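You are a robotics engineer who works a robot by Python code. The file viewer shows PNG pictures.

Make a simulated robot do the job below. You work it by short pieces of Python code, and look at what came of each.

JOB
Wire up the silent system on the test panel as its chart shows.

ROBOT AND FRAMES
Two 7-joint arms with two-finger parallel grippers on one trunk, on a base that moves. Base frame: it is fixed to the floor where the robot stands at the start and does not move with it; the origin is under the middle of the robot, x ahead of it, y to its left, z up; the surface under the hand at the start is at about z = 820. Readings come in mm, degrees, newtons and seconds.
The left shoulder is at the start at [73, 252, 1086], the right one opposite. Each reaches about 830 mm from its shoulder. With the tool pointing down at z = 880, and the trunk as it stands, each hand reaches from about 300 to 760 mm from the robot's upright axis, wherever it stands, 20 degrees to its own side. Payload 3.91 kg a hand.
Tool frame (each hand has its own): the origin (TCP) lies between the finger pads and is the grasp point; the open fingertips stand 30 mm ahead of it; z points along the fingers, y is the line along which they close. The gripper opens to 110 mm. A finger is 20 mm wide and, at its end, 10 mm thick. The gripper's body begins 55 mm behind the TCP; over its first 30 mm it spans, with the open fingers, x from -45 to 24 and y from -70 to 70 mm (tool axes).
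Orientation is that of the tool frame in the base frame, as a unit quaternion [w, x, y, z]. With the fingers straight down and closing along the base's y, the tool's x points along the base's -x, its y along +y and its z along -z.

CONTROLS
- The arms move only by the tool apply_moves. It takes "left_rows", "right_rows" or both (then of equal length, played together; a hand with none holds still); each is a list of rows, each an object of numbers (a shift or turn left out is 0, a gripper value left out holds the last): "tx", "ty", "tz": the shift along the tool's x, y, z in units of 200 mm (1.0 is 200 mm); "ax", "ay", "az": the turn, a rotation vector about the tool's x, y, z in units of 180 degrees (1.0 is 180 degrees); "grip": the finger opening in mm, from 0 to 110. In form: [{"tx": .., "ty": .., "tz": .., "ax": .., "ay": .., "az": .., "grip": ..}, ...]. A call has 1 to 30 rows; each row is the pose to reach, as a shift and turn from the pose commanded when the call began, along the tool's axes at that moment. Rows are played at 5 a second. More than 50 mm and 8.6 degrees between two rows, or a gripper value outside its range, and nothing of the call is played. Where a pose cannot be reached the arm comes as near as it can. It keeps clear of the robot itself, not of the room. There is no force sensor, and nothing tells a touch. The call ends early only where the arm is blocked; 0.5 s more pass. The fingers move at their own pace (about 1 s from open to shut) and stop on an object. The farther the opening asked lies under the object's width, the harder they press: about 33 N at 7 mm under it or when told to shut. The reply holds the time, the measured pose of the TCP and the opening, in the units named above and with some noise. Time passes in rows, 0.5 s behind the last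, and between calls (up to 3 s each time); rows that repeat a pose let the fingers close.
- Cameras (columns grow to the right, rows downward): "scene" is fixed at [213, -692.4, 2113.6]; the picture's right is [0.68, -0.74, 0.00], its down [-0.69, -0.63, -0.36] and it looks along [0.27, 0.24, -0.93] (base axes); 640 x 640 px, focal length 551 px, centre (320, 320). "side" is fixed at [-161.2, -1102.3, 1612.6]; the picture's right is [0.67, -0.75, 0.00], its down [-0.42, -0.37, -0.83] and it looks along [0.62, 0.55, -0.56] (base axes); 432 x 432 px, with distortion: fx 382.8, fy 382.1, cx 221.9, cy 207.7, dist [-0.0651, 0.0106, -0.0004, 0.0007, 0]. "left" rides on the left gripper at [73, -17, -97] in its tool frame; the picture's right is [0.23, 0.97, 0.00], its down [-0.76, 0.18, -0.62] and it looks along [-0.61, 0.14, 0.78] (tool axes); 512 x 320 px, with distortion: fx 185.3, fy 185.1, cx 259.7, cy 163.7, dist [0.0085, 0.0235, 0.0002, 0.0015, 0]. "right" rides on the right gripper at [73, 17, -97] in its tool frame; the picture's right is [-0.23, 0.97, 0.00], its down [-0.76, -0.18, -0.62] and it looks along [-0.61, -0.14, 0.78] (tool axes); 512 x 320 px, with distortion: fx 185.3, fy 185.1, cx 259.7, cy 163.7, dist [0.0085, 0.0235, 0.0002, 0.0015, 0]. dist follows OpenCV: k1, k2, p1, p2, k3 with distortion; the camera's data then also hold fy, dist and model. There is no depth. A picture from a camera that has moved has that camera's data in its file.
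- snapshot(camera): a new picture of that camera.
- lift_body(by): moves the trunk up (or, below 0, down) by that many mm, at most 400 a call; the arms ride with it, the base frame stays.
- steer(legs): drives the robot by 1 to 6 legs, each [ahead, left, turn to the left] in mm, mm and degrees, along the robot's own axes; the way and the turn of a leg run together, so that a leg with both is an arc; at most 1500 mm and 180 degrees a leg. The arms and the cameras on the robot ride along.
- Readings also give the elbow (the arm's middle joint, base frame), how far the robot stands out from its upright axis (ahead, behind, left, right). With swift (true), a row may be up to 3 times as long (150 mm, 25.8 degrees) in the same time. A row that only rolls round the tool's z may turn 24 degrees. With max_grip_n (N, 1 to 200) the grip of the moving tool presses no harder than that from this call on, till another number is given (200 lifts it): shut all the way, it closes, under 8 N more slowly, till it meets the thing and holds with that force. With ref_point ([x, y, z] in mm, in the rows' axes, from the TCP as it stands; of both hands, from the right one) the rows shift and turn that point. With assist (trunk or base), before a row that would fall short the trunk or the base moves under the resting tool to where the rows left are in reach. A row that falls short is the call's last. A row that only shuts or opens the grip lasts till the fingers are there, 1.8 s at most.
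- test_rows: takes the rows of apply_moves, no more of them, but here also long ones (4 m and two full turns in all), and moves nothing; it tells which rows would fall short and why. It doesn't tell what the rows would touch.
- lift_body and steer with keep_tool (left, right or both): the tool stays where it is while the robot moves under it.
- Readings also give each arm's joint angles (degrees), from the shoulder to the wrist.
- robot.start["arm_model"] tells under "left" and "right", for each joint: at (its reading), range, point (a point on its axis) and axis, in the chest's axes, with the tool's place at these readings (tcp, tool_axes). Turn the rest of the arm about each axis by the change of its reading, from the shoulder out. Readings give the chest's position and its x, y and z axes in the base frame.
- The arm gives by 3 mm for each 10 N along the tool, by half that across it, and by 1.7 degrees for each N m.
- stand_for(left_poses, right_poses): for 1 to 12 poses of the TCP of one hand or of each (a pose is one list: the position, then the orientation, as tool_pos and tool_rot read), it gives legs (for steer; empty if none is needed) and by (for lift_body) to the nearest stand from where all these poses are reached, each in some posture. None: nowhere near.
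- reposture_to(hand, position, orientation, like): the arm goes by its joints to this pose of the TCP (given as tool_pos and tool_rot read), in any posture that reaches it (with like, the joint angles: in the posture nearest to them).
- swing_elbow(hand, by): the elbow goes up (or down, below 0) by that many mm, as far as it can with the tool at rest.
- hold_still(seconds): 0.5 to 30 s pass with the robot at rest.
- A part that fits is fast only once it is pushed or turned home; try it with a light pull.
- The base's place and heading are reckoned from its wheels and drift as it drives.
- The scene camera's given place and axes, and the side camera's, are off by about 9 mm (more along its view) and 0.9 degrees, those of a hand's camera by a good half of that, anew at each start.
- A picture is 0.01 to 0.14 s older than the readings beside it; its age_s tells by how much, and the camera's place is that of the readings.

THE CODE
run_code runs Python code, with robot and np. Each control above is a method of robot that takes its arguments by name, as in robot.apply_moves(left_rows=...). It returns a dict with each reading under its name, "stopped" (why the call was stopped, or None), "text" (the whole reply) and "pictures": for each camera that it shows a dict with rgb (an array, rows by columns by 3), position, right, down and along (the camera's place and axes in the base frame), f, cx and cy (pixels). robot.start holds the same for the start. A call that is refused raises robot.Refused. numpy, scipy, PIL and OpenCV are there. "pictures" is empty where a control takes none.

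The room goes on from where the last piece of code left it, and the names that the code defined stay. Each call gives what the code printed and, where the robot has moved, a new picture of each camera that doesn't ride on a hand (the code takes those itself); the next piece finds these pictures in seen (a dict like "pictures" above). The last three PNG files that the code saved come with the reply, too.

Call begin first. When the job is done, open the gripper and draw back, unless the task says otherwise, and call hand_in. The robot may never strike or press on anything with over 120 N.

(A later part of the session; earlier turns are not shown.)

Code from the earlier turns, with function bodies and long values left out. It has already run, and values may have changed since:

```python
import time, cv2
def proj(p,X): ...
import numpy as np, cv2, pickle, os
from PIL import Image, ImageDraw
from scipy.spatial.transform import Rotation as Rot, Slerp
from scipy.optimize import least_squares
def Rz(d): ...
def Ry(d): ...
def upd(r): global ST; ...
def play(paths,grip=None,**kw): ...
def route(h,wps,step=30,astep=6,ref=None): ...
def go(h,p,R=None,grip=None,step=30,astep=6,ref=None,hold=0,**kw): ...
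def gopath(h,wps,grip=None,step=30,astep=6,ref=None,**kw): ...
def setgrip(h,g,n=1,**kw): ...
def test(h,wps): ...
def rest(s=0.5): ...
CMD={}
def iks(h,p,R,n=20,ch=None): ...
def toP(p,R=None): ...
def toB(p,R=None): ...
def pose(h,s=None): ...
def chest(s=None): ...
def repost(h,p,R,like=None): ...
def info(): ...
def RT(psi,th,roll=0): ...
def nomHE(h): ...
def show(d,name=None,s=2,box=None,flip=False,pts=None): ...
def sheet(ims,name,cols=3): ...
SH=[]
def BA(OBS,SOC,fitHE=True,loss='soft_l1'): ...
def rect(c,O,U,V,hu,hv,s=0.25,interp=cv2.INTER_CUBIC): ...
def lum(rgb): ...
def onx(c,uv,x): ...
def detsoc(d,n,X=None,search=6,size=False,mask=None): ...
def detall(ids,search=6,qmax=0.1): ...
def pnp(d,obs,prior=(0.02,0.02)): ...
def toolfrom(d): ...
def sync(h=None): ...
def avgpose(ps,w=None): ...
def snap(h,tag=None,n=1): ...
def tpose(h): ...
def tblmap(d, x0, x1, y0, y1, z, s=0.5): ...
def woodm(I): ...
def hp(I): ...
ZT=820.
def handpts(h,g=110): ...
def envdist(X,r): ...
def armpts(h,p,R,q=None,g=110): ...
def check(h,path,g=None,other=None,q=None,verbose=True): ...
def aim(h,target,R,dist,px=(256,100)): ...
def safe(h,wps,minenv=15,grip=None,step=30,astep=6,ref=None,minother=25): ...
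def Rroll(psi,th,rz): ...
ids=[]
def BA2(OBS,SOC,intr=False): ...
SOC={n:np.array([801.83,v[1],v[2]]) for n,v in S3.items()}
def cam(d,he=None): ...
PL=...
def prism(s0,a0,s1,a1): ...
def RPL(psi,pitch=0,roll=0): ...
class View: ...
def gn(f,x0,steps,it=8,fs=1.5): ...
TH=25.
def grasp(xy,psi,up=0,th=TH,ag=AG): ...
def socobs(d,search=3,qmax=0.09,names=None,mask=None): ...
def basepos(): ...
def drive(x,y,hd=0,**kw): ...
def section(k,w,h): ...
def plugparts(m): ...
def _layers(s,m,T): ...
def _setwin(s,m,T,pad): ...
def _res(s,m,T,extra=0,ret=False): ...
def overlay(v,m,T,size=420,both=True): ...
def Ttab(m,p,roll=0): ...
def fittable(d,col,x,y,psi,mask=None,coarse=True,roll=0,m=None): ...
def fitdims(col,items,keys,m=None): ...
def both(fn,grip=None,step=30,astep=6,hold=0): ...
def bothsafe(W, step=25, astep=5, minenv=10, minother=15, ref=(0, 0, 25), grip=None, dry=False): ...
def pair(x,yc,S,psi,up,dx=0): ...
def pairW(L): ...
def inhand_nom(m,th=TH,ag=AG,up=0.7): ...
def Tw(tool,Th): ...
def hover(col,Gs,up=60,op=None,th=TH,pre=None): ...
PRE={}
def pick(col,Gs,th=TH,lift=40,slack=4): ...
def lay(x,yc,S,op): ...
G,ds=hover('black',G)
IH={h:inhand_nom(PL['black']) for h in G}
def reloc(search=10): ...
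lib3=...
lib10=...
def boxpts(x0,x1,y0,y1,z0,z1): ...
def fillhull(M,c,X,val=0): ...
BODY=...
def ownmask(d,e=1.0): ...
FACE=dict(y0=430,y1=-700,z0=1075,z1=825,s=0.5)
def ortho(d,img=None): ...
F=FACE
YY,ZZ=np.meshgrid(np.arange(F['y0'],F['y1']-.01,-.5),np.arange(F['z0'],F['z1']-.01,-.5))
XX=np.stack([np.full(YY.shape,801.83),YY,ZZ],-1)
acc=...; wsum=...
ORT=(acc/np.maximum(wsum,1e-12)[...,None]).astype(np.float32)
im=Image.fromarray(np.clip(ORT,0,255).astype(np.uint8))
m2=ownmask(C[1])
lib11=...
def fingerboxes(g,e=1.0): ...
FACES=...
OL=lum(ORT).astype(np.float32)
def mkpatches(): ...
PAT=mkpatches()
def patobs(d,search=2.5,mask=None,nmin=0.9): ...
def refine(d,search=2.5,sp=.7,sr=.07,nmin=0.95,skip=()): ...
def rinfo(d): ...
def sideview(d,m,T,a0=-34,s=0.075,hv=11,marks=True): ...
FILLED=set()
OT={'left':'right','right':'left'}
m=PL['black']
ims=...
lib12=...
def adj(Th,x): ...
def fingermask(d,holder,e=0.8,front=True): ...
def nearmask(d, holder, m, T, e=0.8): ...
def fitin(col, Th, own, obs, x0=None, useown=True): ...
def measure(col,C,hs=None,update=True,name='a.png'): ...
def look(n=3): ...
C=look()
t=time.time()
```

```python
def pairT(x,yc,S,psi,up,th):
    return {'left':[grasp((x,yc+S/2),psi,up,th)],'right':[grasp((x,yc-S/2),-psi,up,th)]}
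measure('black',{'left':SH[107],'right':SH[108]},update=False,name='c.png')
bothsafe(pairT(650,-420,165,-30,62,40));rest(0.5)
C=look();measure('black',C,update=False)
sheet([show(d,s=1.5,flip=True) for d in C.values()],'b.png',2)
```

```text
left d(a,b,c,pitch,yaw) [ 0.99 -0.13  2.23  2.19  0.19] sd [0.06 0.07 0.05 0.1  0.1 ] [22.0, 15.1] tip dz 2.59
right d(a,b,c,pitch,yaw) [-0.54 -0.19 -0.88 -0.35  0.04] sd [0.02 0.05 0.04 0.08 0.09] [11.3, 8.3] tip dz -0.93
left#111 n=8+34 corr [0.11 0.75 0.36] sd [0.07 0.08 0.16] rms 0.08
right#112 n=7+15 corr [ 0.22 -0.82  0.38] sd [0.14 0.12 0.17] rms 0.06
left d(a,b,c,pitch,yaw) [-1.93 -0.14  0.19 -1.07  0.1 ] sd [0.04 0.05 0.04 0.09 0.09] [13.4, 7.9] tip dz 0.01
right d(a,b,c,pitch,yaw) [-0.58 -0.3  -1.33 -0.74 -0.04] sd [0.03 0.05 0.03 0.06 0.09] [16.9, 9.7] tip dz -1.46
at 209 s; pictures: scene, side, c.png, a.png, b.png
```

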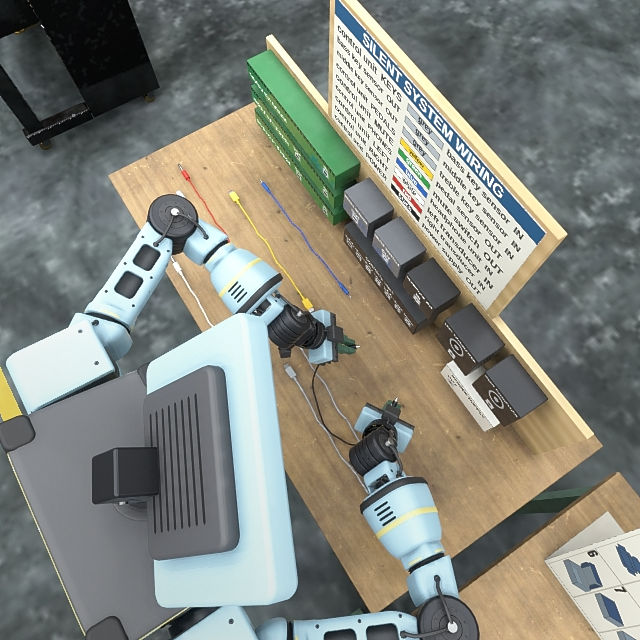

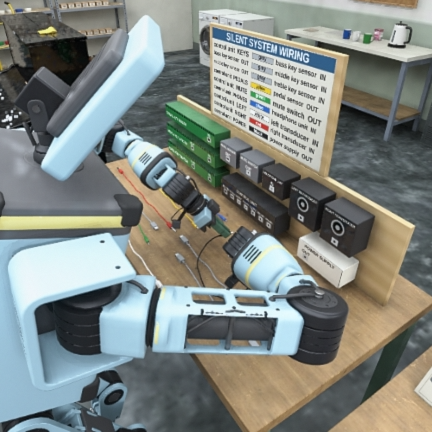

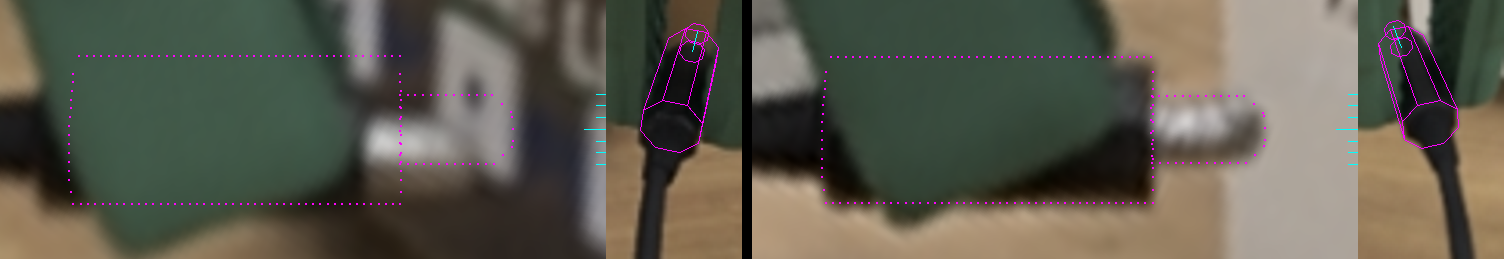

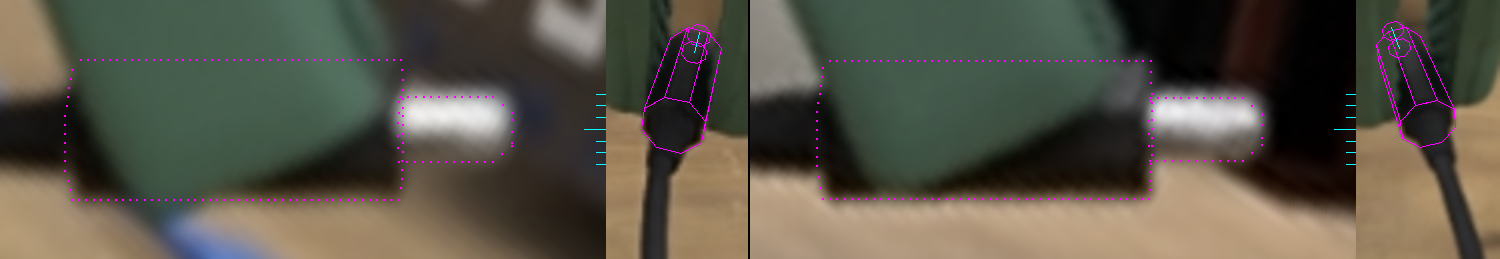

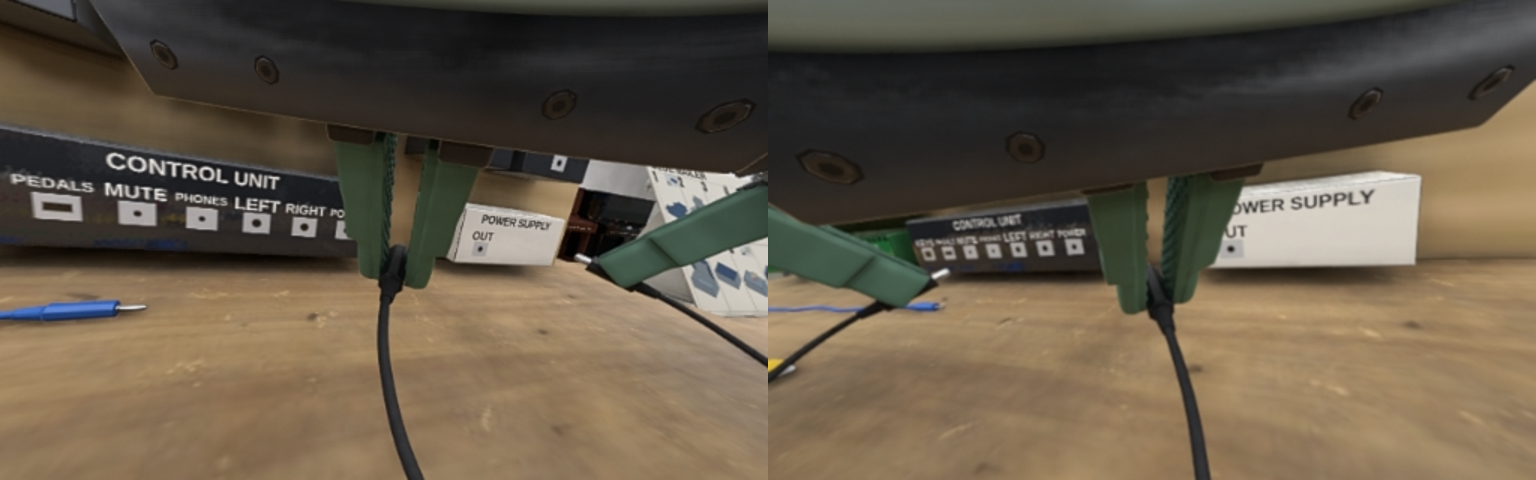

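```python
lib13=r'''
def plugtool(h,P,Rp=None):
    Rp=np.eye(3) if Rp is None else Rp;R=Rp@IH[h][1].T;return np.array(P,float)-R@IH[h][0],R
def at(h,n,s,col,dy=0,dz=0): return plugtool(h,SOC[n]+[-(PL[col]['tl']+s),dy,dz])
def tipstate(h,n,col,d):
    T=Tw(d['tool'],IH[h]);e=T[0]+T[1][:,0]*PL[col]['tl']-SOC[n];rv=np.degrees(Rot.from_matrix(T[1]).as_rotvec())
    return np.array([-e[0],e[1],e[2]]),rv
def see(h,n,col,tag=''):
    d=snap(h,n=2);refine(d,skip=(n,));e,rv=tipstate(h,n,col,d)
    print('%s %s gap %.2f dy %.2f dz %.2f'%(tag,n,*e),'rot',rv,'| n=%d+%d sd'%(len(d['obs']),len(d['pobs'])),d['sd'],'rms %.2f g %.1f'%(d.get('rms',-1),d['grip']));return d,e
def align(h,n,col,s=3,dy=0,dz=0,tol=0.2,it=4):
    for k in range(it):
        go(h,*at(h,n,s,col,dy,dz),step=6,hold=2);d,e=see(h,n,col,'align')
        if d['corr'] is None: raise RuntimeError('not located')
        CMD[h]=d['tool']
        if abs(e[1]-dy)<tol and abs(e[2]-dz)<tol and abs(e[0]-s)<1:break
    return d,e
def sockview(d,n,T,m,s=0.1):
    v=View(d,m,T,8);return overlay(v,m,T,520,False)[0]
def watch(h,n,col,d,name='a.png'):
    o=snap(OT[h],n=2);refine(o);m=PL[col];T=Tw(d['tool'],IH[h]);ims=[]
    for q,w in((d,30),(o,26)):
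        u,v=proj(cam(q),SOC[n]+[-10,0,0])[0];box=(int(u-w*1.3),int(v-w),int(u+w*1.3),int(v+w));ims.append(show(q,s=330/(2*w),box=box,flip=True,pts=proj(cam(q),[SOC[n]])))
    ims.append(sideview(o,m,T,a0=-20,s=.09 if m['tl']<20 else .12,hv=14));sheet(ims,name,3);return o
'''
open('lib13.py','w').write(lib13);exec(lib13)
IH={'left':adj(inhand_nom(PL['black']),[-2,-.1,.3,-.5,0]),'right':adj(inhand_nom(PL['black']),[-.5,-.25,-1.1,-.3,0])}
col='black';h='left';n='POWER'
bothsafe({'left':[at(h,n,40,col)],'right':[grasp((725,-520),35,65,32)]});rest()
d,e=align(h,n,col,12,it=1)
d,e=align(h,n,col,3)
o=watch(h,n,col,d);print(rinfo(o))
sheet([show(q,s=1.5,flip=True) for q in (d,o)],'b.png',2)
```

```text
align POWER gap 12.44 dy -0.68 dz 0.28 rot [-0.03 -0.12 -0.17] | n=5+27 sd [0.21 0.09 0.11] rms 0.10 g 10.2
align POWER gap 2.79 dy 0.01 dz 0.18 rot [-0.03 -0.12 -0.18] | n=5+27 sd [0.19 0.1  0.1 ] rms 0.08 g 10.2
right#115 n=1+6 corr [-0.25 -0.16  0.16] sd [0.2  0.12 0.11] rms 0.09
at 214 s; pictures: scene, side, a.png, b.png
```

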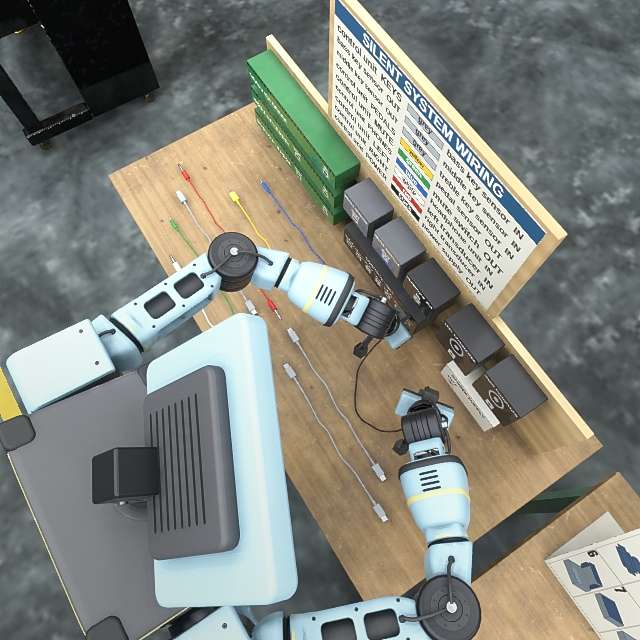

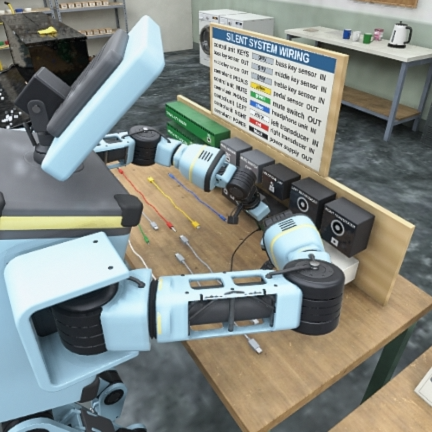

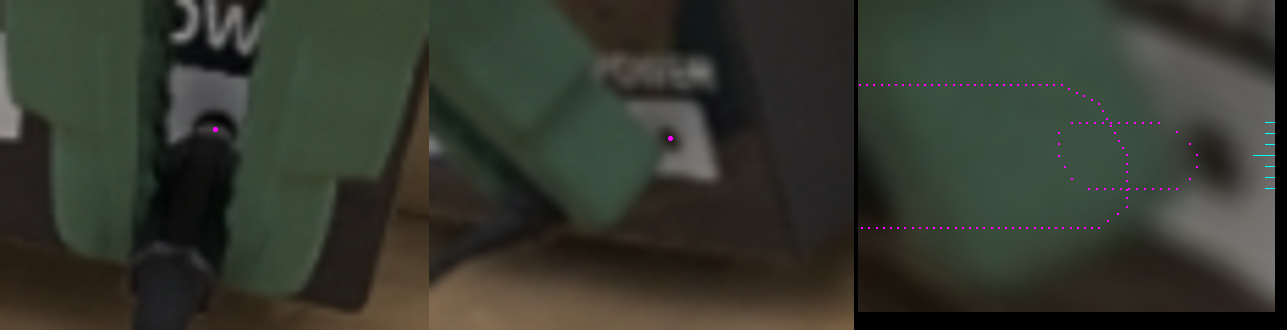

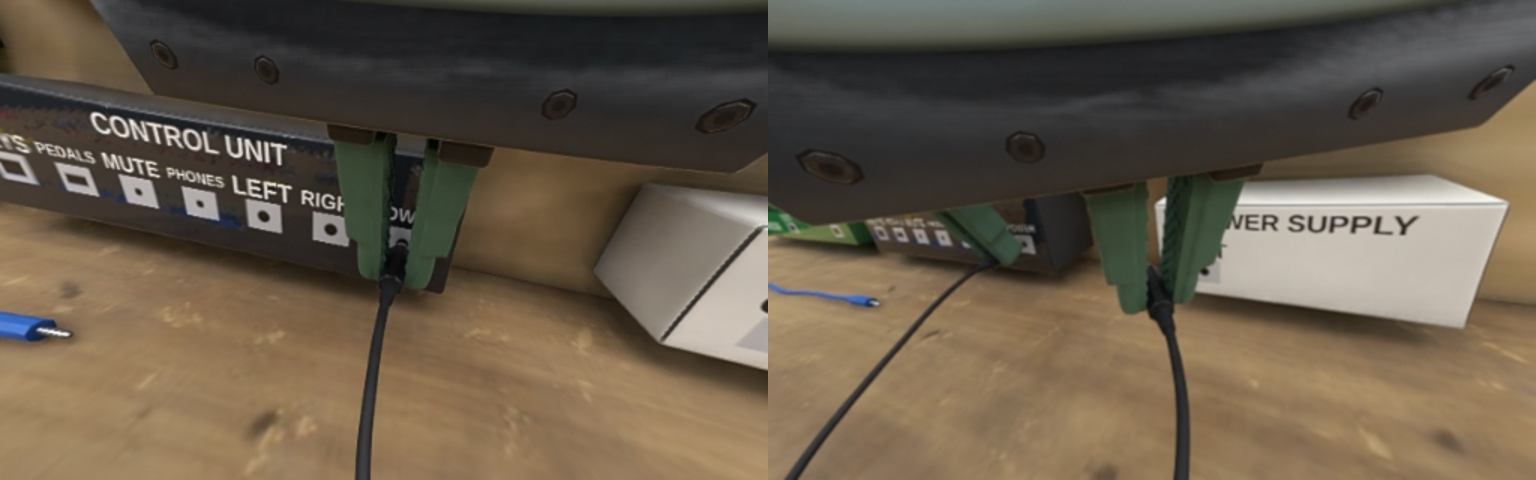

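```python
for s in [0,-2,-4]:
    go(h,*at(h,n,s,col),step=1,hold=2);d,e=see(h,n,col,'cmd %.1f'%s)
    if e[0]-s>2.5:break
o=watch(h,n,col,d)
```

```text
cmd 0.0 POWER gap 0.31 dy 0.01 dz -0.19 rot [0.14 0.2  0.24] | n=5+26 sd [0.18 0.1  0.1 ] rms 0.07 g 10.2
cmd -2.0 POWER gap -1.13 dy -0.01 dz -0.18 rot [0.16 0.31 0.25] | n=5+26 sd [0.17 0.09 0.09] rms 0.09 g 10.2
cmd -4.0 POWER gap -2.42 dy 0.01 dz -0.25 rot [0.21 0.38 0.31] | n=4+26 sd [0.18 0.09 0.1 ] rms 0.08 g 10.2
at 217 s; pictures: scene, side, a.png
```

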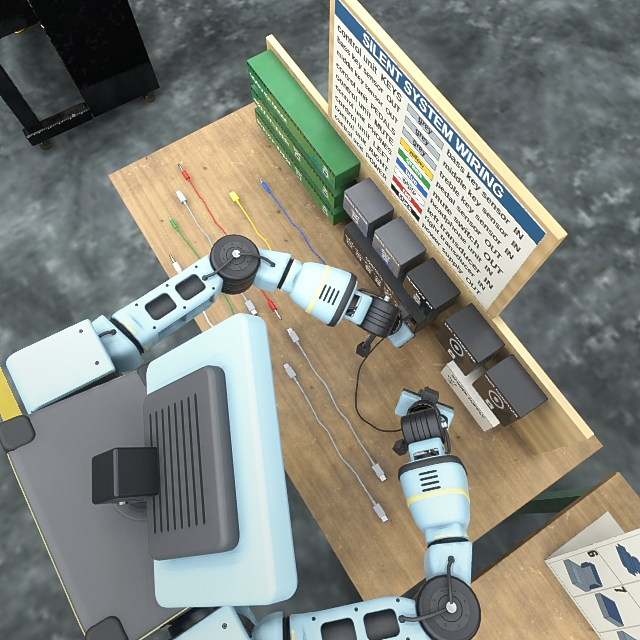

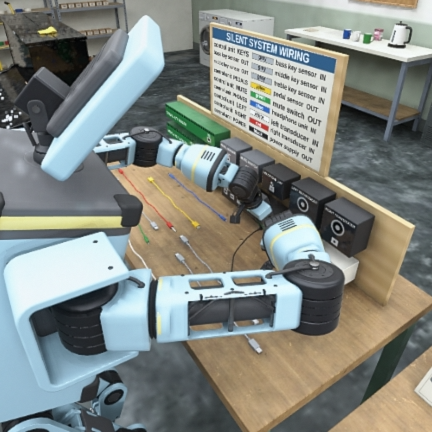

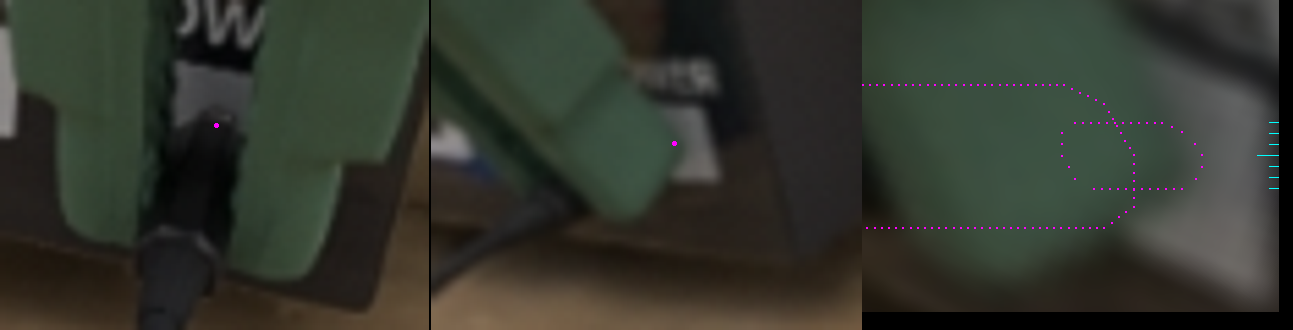

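```python
lib14=r'''
def slip(h,col,d0,d1):
    # shift in px of the plug's rear (face + relief) between two own-camera pictures, and the same as mm along the plug
    m=PL[col];T=Tw(d0['tool'],IH[h]);c=cam(d0);M=np.zeros((320,512),np.uint8);P=plugparts(m)
    fillhull(M,c,T[0]+np.vstack([P[2][1][0],np.vstack(P[1][1])])@T[1].T,1);M=cv2.dilate(M,np.ones((3,3)))
    ys,xs=np.nonzero(M);A=d0['rgb'].astype(np.float32);B=d1['rgb'].astype(np.float32);a=A[ys,xs];a=a-a.mean(0)
    def sc(dx,dy):
        b=cv2.remap(B,(xs+dx).astype(np.float32)[None],(ys+dy).astype(np.float32)[None],cv2.INTER_CUBIC)[0];b=b-b.mean(0);return (a*b).sum()/np.sqrt((a*a).sum()*(b*b).sum())
    best=max((sc(dx,dy),dx,dy) for dx in np.arange(-2,2.1,.5) for dy in np.arange(-6,6.1,.5))
    best=max((sc(best[1]+dx,best[2]+dy),best[1]+dx,best[2]+dy) for dx in np.arange(-.4,.41,.1) for dy in np.arange(-.4,.41,.1))
    q=proj(c,T[0]+np.array([[-m['L']-3,0,0],[-m['L']-2,0,0]])@T[1].T);u=q[1]-q[0]
    return float(np.array(best[1:])@u/(u@u)),best[0]
def push(h,n,col,ss,d0,maxlag=6,dy=0,dz=0):
    for s in ss:
        go(h,*at(h,n,s,col,dy,dz),step=1,hold=2);d=snap(h,n=2);refine(d,skip=(n,));e,rv=tipstate(h,n,col,d);sl=slip(h,col,d0,d)
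        print('cmd %.1f gap %.2f lag %.2f dy %.2f dz %.2f'%(s,e[0],e[0]-s,e[1],e[2]),'rot',rv,'slip %.2f (%.2f) n=%d+%d sdx %.2f g %.1f'%(*sl,len(d['obs']),len(d['pobs']),-1 if d['sd'] is None else d['sd'][0],d['grip']))
        if e[0]-s>maxlag or abs(sl[0])>2.5:break
    return d,e
'''
open('lib14.py','w').write(lib14);exec(lib14)
d0=SH[114];print(d0['h'],tipstate(h,n,col,d0))
d,e=push(h,n,col,[-4,-6,-8,-10,-11.5,-13,-14.5],d0,maxlag=5)
o=watch(h,n,col,d)
```

```text
left (array([2.79, 0.01, 0.18]), array([-0.03, -0.12, -0.18]))
cmd -4.0 gap -2.48 lag 1.52 dy 0.04 dz -0.28 rot [0.22 0.38 0.32] slip -0.10 (0.95) n=4+26 sdx 0.18 g 10.2
cmd -6.0 gap -3.72 lag 2.28 dy -0.02 dz -0.26 rot [0.21 0.37 0.37] slip -0.10 (0.93) n=4+25 sdx 0.19 g 10.2
cmd -8.0 gap -4.49 lag 3.51 dy -0.06 dz -0.24 rot [0.26 0.67 0.31] slip -0.10 (0.92) n=4+25 sdx 0.17 g 10.2
cmd -10.0 gap -6.91 lag 3.09 dy -0.03 dz -0.20 rot [0.23 0.51 0.29] slip -0.00 (0.85) n=4+24 sdx 0.17 g 10.2
cmd -11.5 gap -8.30 lag 3.20 dy -0.00 dz -0.15 rot [0.25 0.51 0.31] slip -0.07 (0.78) n=4+24 sdx 0.17 g 10.2
cmd -13.0 gap -9.22 lag 3.78 dy -0.00 dz -0.10 rot [0.24 0.57 0.32] slip -0.00 (0.82) n=4+24 sdx 0.17 g 10.2
cmd -14.5 gap -9.17 lag 5.33 dy -0.05 dz -0.10 rot [0.22 0.88 0.31] slip -0.10 (0.82) n=4+24 sdx 0.16 g 10.2
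at 223 s; pictures: scene, side, a.png
```

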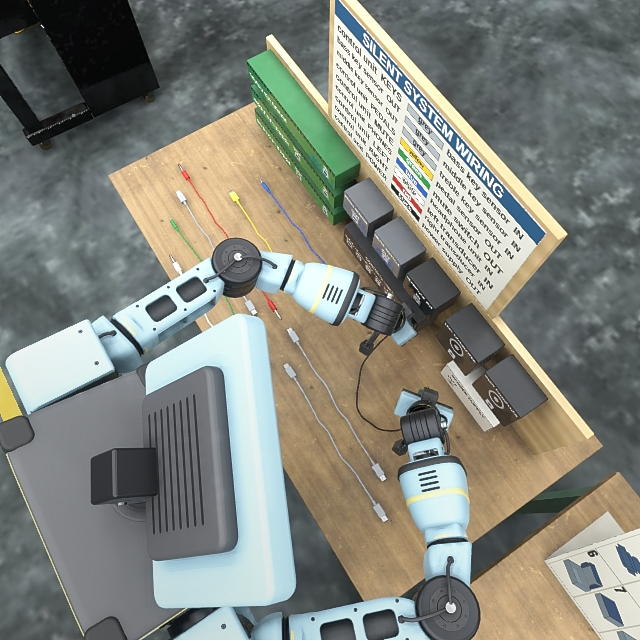

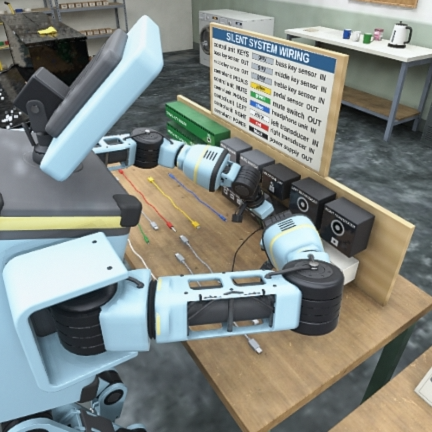

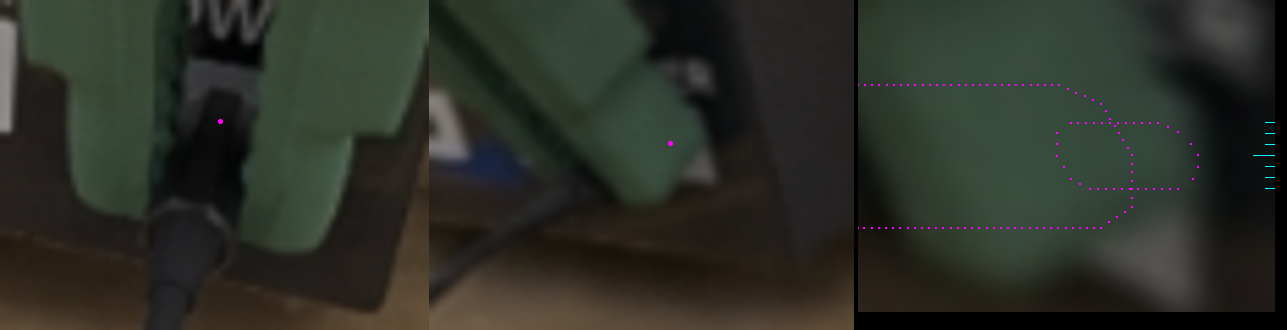

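```python
d,e=push(h,n,col,[-16.5],d0,maxlag=9)
d,e=push(h,n,col,[-12,-9.2,-8,-7.2,-9.4],d0,maxlag=9)
```

```text
cmd -16.5 gap -9.28 lag 7.22 dy -0.04 dz -0.16 rot [0.35 1.16 0.43] slip -0.10 (0.84) n=4+24 sdx 0.17 g 10.2
cmd -12.0 gap -9.32 lag 2.68 dy -0.01 dz -0.14 rot [0.29 0.7  0.37] slip -0.10 (0.85) n=4+24 sdx 0.17 g 10.2
cmd -9.2 gap -9.20 lag -0.00 dy -0.03 dz -0.05 rot [0.15 0.18 0.29] slip -0.10 (0.82) n=4+24 sdx 0.18 g 10.2
cmd -8.0 gap -9.18 lag -1.18 dy -0.01 dz -0.06 rot [ 0.13 -0.04  0.24] slip -0.10 (0.81) n=4+24 sdx 0.18 g 10.2
cmd -7.2 gap -9.13 lag -1.93 dy -0.01 dz -0.04 rot [ 0.11 -0.18  0.15] slip -0.10 (0.83) n=4+24 sdx 0.17 g 10.2
cmd -9.4 gap -9.08 lag 0.32 dy -0.03 dz -0.03 rot [0.15 0.03 0.25] slip -0.00 (0.81) n=4+24 sdx 0.17 g 10.2
at 230 s; pictures: scene, side
```

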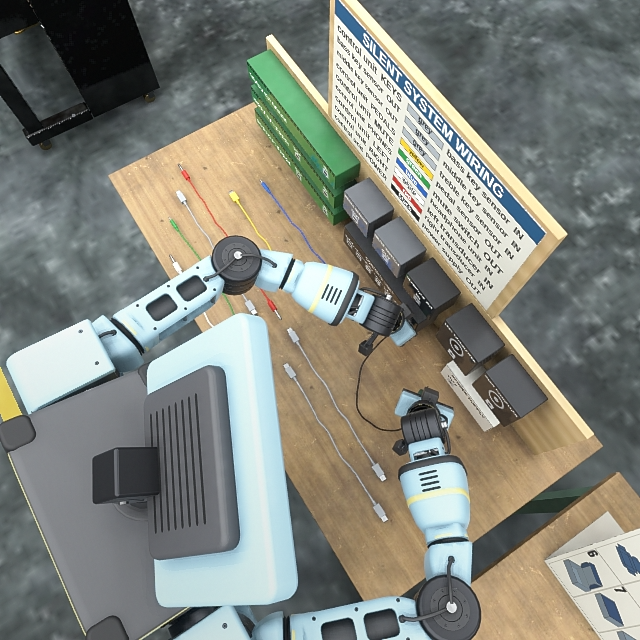

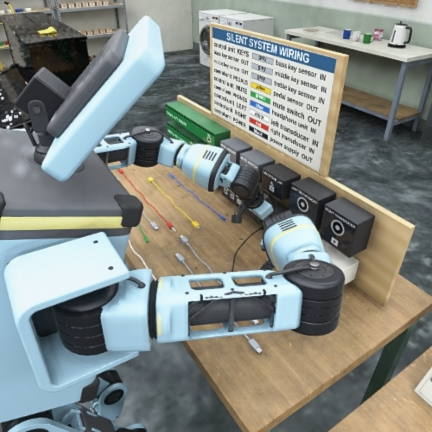

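```python
def release(h,n,col,gap,op=9,back=45):
    go(h,*at(h,n,gap-4.5,col),step=1.5,hold=1);go(h,*at(h,n,gap-.4,col),step=1.5,hold=1)
    setgrip(h,PL[col]['w']+op,3);p,R=CMD[h]
    gopath(h,[(p+[-4,0,6],R),(p+np.array([-.45,0,.9])*back,R)],step=8);FILLED.add(n)
release(h,n,col,-9.2)
bothsafe({'left':[grasp((700,-345),-30,110,30)],'right':[at('right','psu',60,col)]})
h='right';n='psu'
bothsafe({'right':[at(h,n,25,col)]});rest()
d,e=align(h,n,col,12,it=1)
d,e=align(h,n,col,3);d0=d
o=watch(h,n,col,d);print(rinfo(o))
sheet([show(q,s=1.5,flip=True) for q in (o,d)],'b.png',2)
```

```text
align psu gap 11.53 dy -2.05 dz -1.54 rot [0.17 0.07 0.2 ] | n=0+0 sd None rms -1.00 g 10.1
Traceback (most recent call last):
  File "code46", line 10, in <module>
    d,e=align(h,n,col,12,it=1)
        ~~~~~^^^^^^^^^^^^^^^^^
RuntimeError: not located
at 239 s; pictures: scene, side
```

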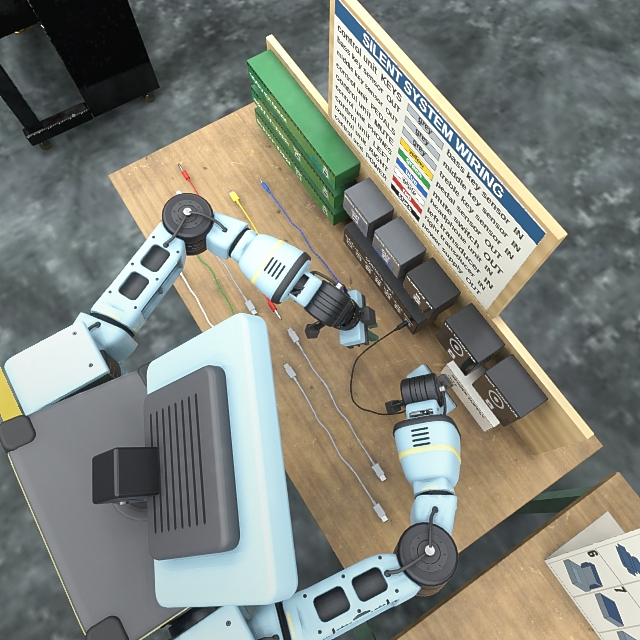

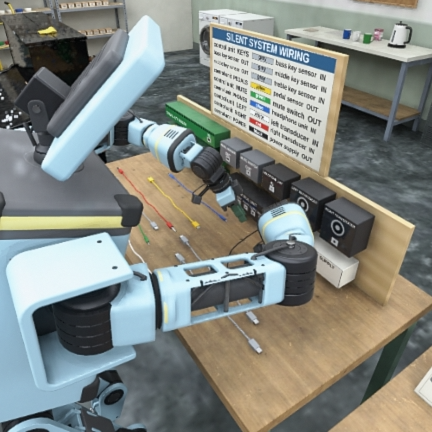

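```python
d=SH[-1];o=snap('left',n=2);refine(o);print(rinfo(o))
P=np.array([[801.83,FACE['y0']-x*.5,FACE['z0']-y*.5] for x,y in PAT]);P=P[P[:,1]<-300]
sheet([show(q,s=1.5,flip=True,pts=proj(cam(q),P)) for q in (o,d)],'b.png',2)
print([(x[0],round(x[2],2)) for x in patobs(d,3,nmin=0.5)])
```

```text
left#135 n=5+31 corr [-0.36  0.75 -0.36] sd [0.1  0.08 0.11] rms 0.07
[]
at 239 s; pictures: b.png
```

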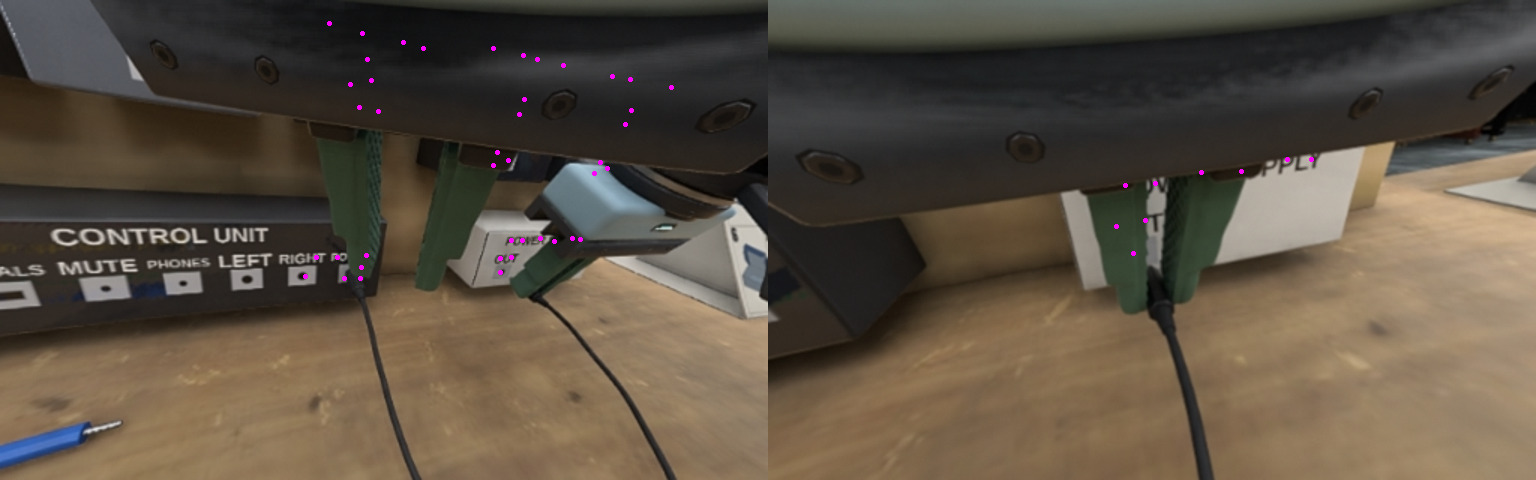

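```python
lib15=r'''
TREF={}
def tblobs(d,ref,search=3,nmin=0.8):
    c=cam(d);cr=cam(ref);s=0.6;x0,x1=c['position'][0]+20,min(c['position'][0]+190,800);y=c['position'][1]
    box=(x0,x1,y-170,y+170)
    def mp(q,img=None):
        cc=cam(q)
        if img is not None:cc['rgb']=img
        else:cc['rgb']=q['rgb'].astype(np.float32)
        return rect(cc,[(x0+x1)/2,y,ZT],[0,-1,0],[-1,0,0],170,(x1-x0)/2,s,cv2.INTER_CUBIC if img is None else cv2.INTER_LINEAR)
    out=[];Ms=[];Hs=[]
    for q in (ref,d):
        I=mp(q);mk=cv2.erode(ownmask(q,2).astype(np.uint8),np.ones((5,5)),borderValue=0).astype(np.float32)
        r=I[...,0]+1;w=(I[...,0]>60)&(I[...,2]/r<0.78)&(I[...,2]/r>0.42)&(I[...,1]/r>0.7)&(I[...,1]/r<0.92)&(mp(q,mk)>0.99)
        Ms.append(cv2.erode(w.astype(np.uint8),np.ones((21,21)))>0);L=np.log(np.maximum(lum(I),5));Hs.append((cv2.GaussianBlur(L,(0,0),1.5)-cv2.GaussianBlur(L,(0,0),5)).astype(np.float32))
    M=cv2.erode((Ms[0]&Ms[1]).astype(np.uint8),np.ones((31,31)),borderValue=0);k=int(search/s)
    gx=cv2.Sobel(Hs[0],5,1,0);gy=cv2.Sobel(Hs[0],5,0,1);b=lambda a:cv2.blur(a,(25,25));A,B,C_=b(gx*gx),b(gx*gy),b(gy*gy);ev=((A+C_)/2-np.sqrt(((A-C_)/2)**2+B*B))*M
    ev[:22]=0;ev[-22:]=0;ev[:,:22]=0;ev[:,-22:]=0
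    for t in range(25):
        j0,i0=np.unravel_index(ev.argmax(),ev.shape)
        if ev[j0,i0]<=0:break
        ev[max(0,j0-24):j0+25,max(0,i0-24):i0+25]=0
        m=cv2.matchTemplate(Hs[1][j0-15-k:j0+16+k,i0-15-k:i0+16+k],Hs[0][j0-15:j0+16,i0-15:i0+16],cv2.TM_CCOEFF_NORMED);j,i=np.unravel_index(m.argmax(),m.shape)
        if m.max()<nmin or min(i,j)==0 or max(i,j)==2*k:continue
        P=m[j-1:j+2,i-1:i+2].astype(float);g=np.array([P[1,2]-P[1,0],P[2,1]-P[0,1]])/2
        H=np.array([[P[1,2]+P[1,0]-2*P[1,1],(P[2,2]+P[0,0]-P[0,2]-P[2,0])/4],[0,P[2,1]+P[0,1]-2*P[1,1]]]);H[1,0]=H[0,1];o=-np.linalg.solve(H,g)
        if np.abs(o).max()>1.2:continue
        X=np.array([x1-j0*s,y+170-i0*s,ZT]);out.append((X,proj(c,X+[-(j-k+o[1])*s,-(i-k+o[0])*s,0])[0],m.max()))
    return out
'''
src=lib11[lib11.index('def refine'):lib11.index('def rinfo')].replace("po=patobs(d,search,M,nmin);","po=patobs(d,search,M,nmin)\n    for rf in TREF.get(d['h'],[]):po+=tblobs(d,rf)\n    ")
lib15+=src
open('lib15.py','w').write(lib15);exec(lib15)
refs=[]
for s_,dy_,dz_ in [(35,25,55),(50,-25,45)]:
    bothsafe({'right':[at(h,n,s_,col,dy_,dz_)]});rest();q=snap('right',n=4);refine(q);print(rinfo(q));refs.append(q)
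CMD[h]=q['tool']
bothsafe({'right':[at(h,n,12,col)]},minenv=5);rest()
d=snap(h,n=3)
for rf in refs+[SH[135]]:
    TREF={'right':[rf]};refine(d);print(rinfo(d),tipstate(h,n,col,d)[0])
print(tipstate(h,n,col,dict(tool=d['tool0']))[0])
```

```text
right#136 n=0+7 corr [0.32 0.22 0.43] sd [0.09 0.16 0.09] rms 0.05
right#137 n=0+1 corr [-0.18  0.12 -0.1 ] sd [0.5  0.49 0.35] rms 0.01
right#138 n=0+25 corr [-0.23 -0.02  0.72] sd [0.05 0.05 0.05] rms 0.10 [12.46 -0.28  0.48]
right#138 n=0+25 corr [-0.29 -0.12  0.76] sd [0.05 0.05 0.05] rms 0.11 [12.52 -0.38  0.52]
right#138 n=0+24 corr [0.02 0.25 0.46] sd [0.11 0.06 0.08] rms 0.21 [12.23 -0.01  0.22]
[12.23 -0.27 -0.24]
at 243 s; pictures: scene, side
```

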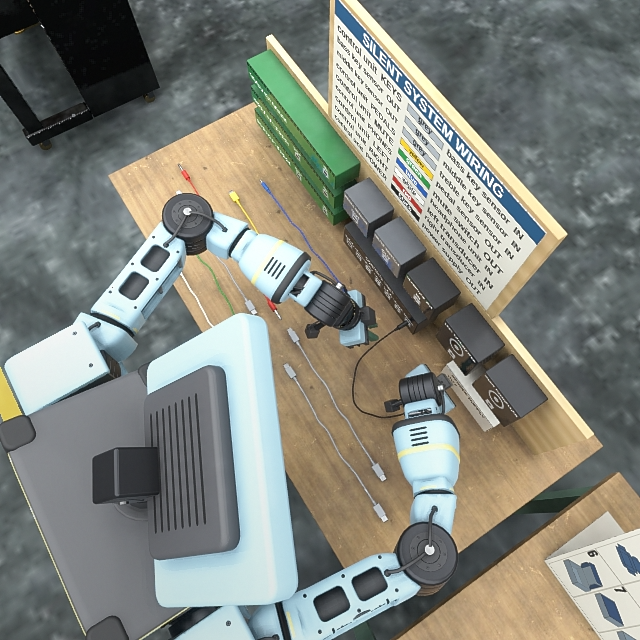

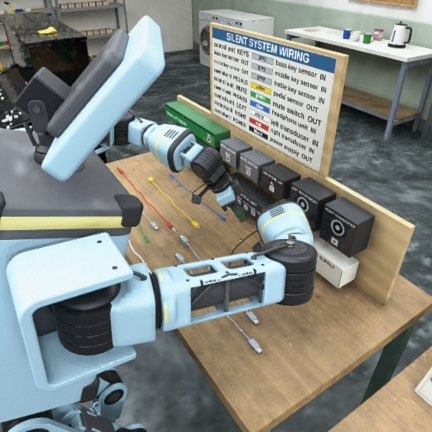

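```python
TREF={'right':[refs[0],SH[135]]};refine(d);CMD[h]=d['tool']
d,e=align(h,n,col,3);d0=d
d,e=push(h,n,col,[0,-2,-4],d0,maxlag=2.8)
if e[0]<-1.5:
    d,e=push(h,n,col,[-7,-10,-12.5,-14.5,-16.5],d0,maxlag=6.5)
o=watch(h,n,col,d)
```

```text
align psu gap 2.20 dy -0.33 dz 0.15 rot [0.12 0.28 0.13] | n=0+44 sd [0.06 0.05 0.06] rms 0.29 g 10.1
align psu gap 3.59 dy 0.58 dz 0.13 rot [-0.19 -0.16  0.13] | n=0+43 sd [0.05 0.05 0.05] rms 0.23 g 10.1
align psu gap 3.61 dy 0.46 dz 0.11 rot [-0.14 -0.18  0.12] | n=0+45 sd [0.05 0.05 0.05] rms 0.30 g 10.1
align psu gap 2.81 dy -0.22 dz -0.11 rot [ 0.13  0.3  -0.39] | n=0+46 sd [0.05 0.05 0.05] rms 0.26 g 10.1
cmd 0.0 gap 0.65 lag 0.65 dy 0.08 dz -1.17 rot [-0.08 -0.14  0.27] slip -0.08 (1.00) n=0+44 sdx 0.05 g 10.1
cmd -2.0 gap -1.29 lag 0.71 dy 0.06 dz -0.39 rot [ 0.02 -0.18  0.31] slip -0.34 (0.99) n=0+44 sdx 0.05 g 10.1
cmd -4.0 gap -2.22 lag 1.78 dy 0.06 dz -0.33 rot [-0.04 -0.    0.28] slip -0.23 (0.99) n=0+43 sdx 0.05 g 10.1
cmd -7.0 gap -4.07 lag 2.93 dy 0.21 dz -0.30 rot [-0.17  0.09  0.23] slip -0.34 (0.99) n=0+41 sdx 0.05 g 10.1
cmd -10.0 gap -5.52 lag 4.48 dy 0.16 dz -0.30 rot [-0.14  0.28  0.22] slip -0.41 (0.98) n=0+42 sdx 0.05 g 10.1
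cmd -12.5 gap -9.41 lag 3.09 dy 0.22 dz -0.26 rot [-0.16  0.17  0.3 ] slip -0.41 (0.97) n=0+40 sdx 0.05 g 10.1
cmd -14.5 gap -9.46 lag 5.04 dy 0.07 dz -0.30 rot [-0.14  0.51  0.24] slip -0.41 (0.97) n=0+39 sdx 0.06 g 10.1
cmd -16.5 gap -9.60 lag 6.90 dy 0.20 dz -0.49 rot [-0.33  0.93  0.14] slip -0.41 (0.97) n=0+38 sdx 0.06 g 10.1
at 254 s; pictures: scene, side, a.png
```

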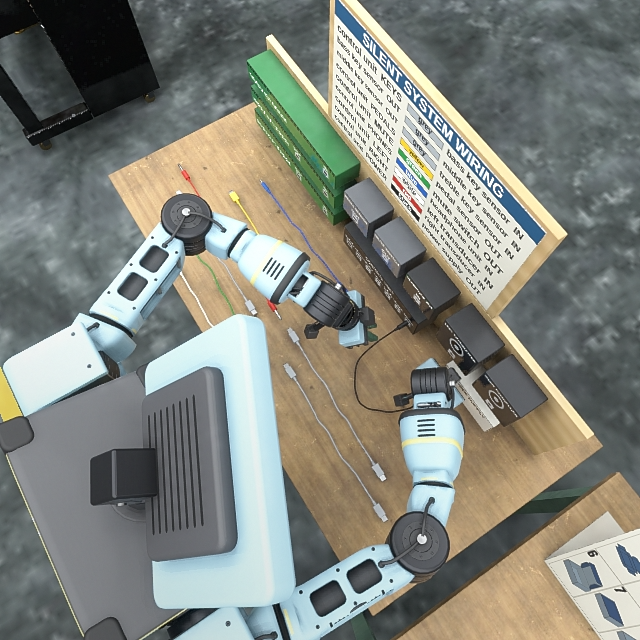

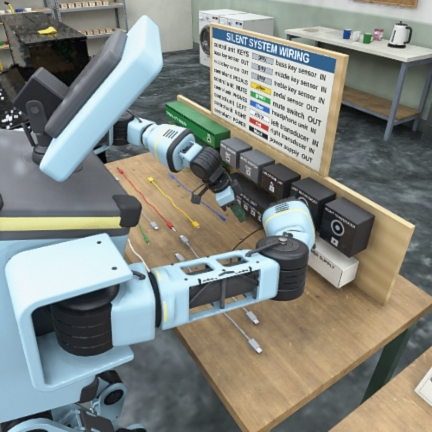

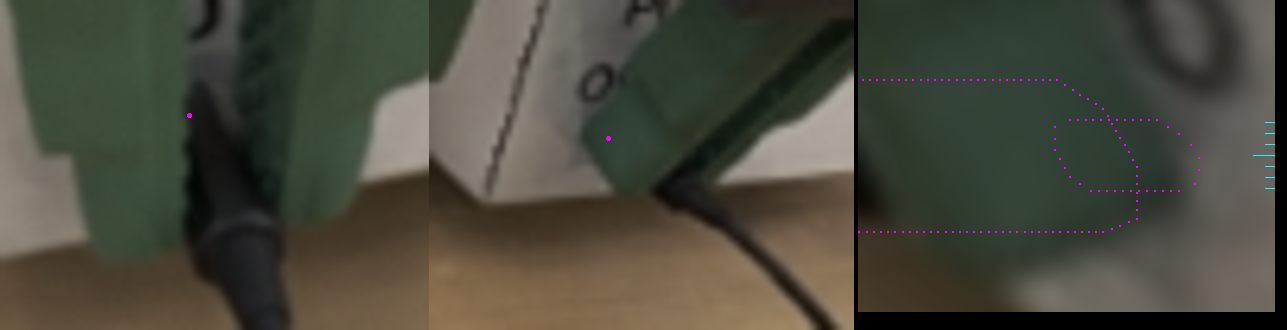

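```python
d,e=push(h,n,col,[-9.5,-7.6],d0,maxlag=9)
release(h,n,col,-9.45);TREF={}
bothsafe({'left':[grasp((640,-310),-15,130,30)],'right':[grasp((640,-570),15,130,30)]},grip=70);rest()
C=look()
sheet([show(q,s=1.5,flip=True) for q in C.values()],'b.png',2)
```

```text
cmd -9.5 gap -9.43 lag 0.07 dy 0.24 dz -0.21 rot [-0.16 -0.    0.2 ] slip -0.38 (0.96) n=0+38 sdx 0.05 g 10.1
cmd -7.6 gap -9.42 lag -1.82 dy 0.15 dz -0.22 rot [-0.   -0.41  0.3 ] slip -0.31 (0.97) n=0+40 sdx 0.05 g 10.1
left#154 n=9+17 corr [0.33 0.52 0.21] sd [0.06 0.08 0.13] rms 0.06
right#155 n=4+6 corr [-0.07 -0.02  0.13] sd [0.33 0.15 0.24] rms 0.04
at 264 s; pictures: scene, side, b.png
```

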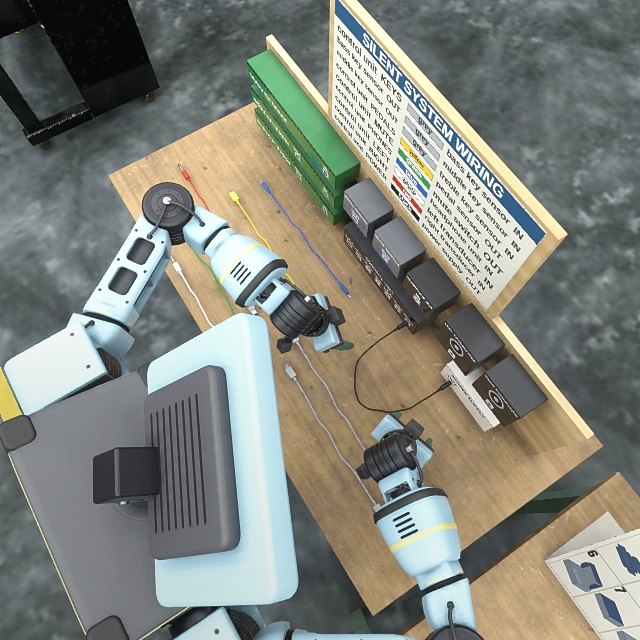

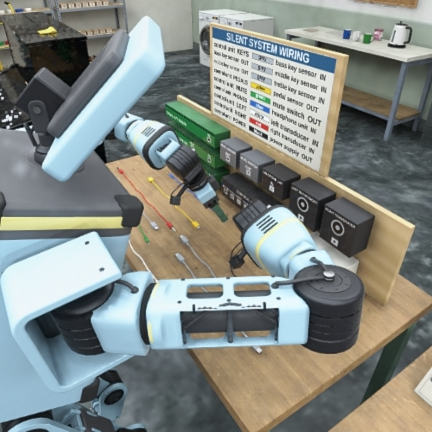

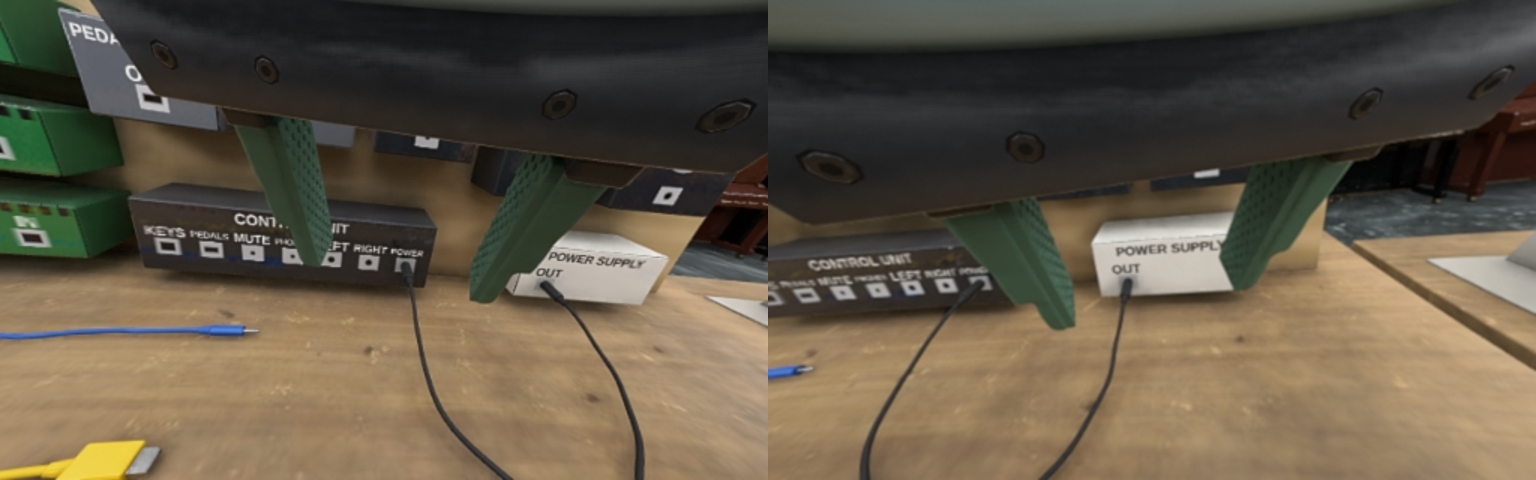

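```python
def drive(x,y,hd=0,**kw):
    p,a=basepos();v=Rz(-a)@np.array([x-p[0],y-p[1],0]);turn=hd-a if abs(hd-a)>1.5 else 0
    if 'keep_tool' not in kw:
        for h in CMD:
            X,r=armpts(h,CMD[h][0]+[x-p[0],y-p[1],0],CMD[h][1],None,ST[h+'_grip_width'])
            if envdist(X,r).min()<55: raise RuntimeError('drive: hand too near %.0f'%envdist(X,r).min())
    r=upd(robot.steer(legs=[[float(v[0]),float(v[1]),float(turn)]],**kw))
    if r['stopped']:print('steer',r['stopped'])
    rest(0.5);sync();print('base',*basepos())
def pick(col,Gs,th=TH,lift=60,slack=4):
    bothsafe({h:[grasp(g[:2],g[2],15,th)] for h,g in Gs.items()},minenv=-1,step=20);rest(0.5)
    for h in Gs: d=snap(h);CMD[h]=avgpose([d['tool'],CMD[h]],[2,1])
    bothsafe({h:[grasp(g[:2],g[2],-0.8,th)] for h,g in Gs.items()},minenv=-3,step=5);rest(0.5)
    for h,g in Gs.items(): PRE[h,0]=snap(h)
    both(lambda h:CMD[h] if h in Gs else None,grip=0,hold=5)
    for h,g in Gs.items(): PRE[h,'c']=snap(h)
    def up(h):
        if h not in Gs:return None
        u=RPL(Gs[h][2])[:,0];return (CMD[h][0]+[0,0,lift]-u*slack,CMD[h][1])
    both(up,step=12,hold=2)
    for h,g in Gs.items(): PRE[h,'l']=snap(h);IH[h]=inhand_nom(PL[col],th,up=0.4)
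    print('grip',{h:ST[h+'_grip_width'] for h in Gs},'slip on lift',[np.round(slip(h,col,PRE[h,'c'],PRE[h,'l']),2) for h in Gs])
    sheet([show(PRE[h,k],s=2.5,flip=True,box=(215,80,315,180)) for h in Gs for k in (0,'c','l')],'b.png',6)
bothsafe(pairW([(620,-440,330,20,170)]))
drive(30,116);reloc()
G={'left':(554,354,90),'right':(554,-123.2,-90.5)}
G,ds=hover('red',G,up=70)
m,ims=fitdims('red',[(ds['left'],G['left']),(ds['right'],G['right']),(SH[18],(554,-123.2,-90.5)),(SH[20],(403.4,101.5,89))],['L','w','tl','tw','rl','rr'])
sheet(ims[1::2],'a.png',4)
```

```text
base [ 27.22 124.29] -0.23397337758087566
reloc [2, 8] [ 0.99  1.22 -0.03] rms 0.04 views [ 0.2   0.    0.5  -0.2  -0.   -0.06]
reloc [2, 8] [-0.   -0.04  0.  ] rms 0.04 views [ 0.21  0.01  0.49 -0.21 -0.01 -0.07]
left 158 [554.65 340.47  90.18] moved [  0.65 -13.53   0.18] rms 11.5
right 159 [ 554.63 -123.49  -90.33] moved [ 0.63 -0.29  0.17] rms 8.6
red oct {'L': 27.74, 'w': 12.5, 'tl': 27.67, 'tw': 6.4, 'rl': 10.3, 'rr': 7.63} [np.float64(11.2), np.float64(8.5), np.float64(8.2), np.float64(8.1)] [[554.6, 340.3, 90.2], [554.6, -123.3, -90.3], [554.0, -123.3, -90.6], [403.4, 101.5, 89.0]]
at 276 s; pictures: scene, side, a.png
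```

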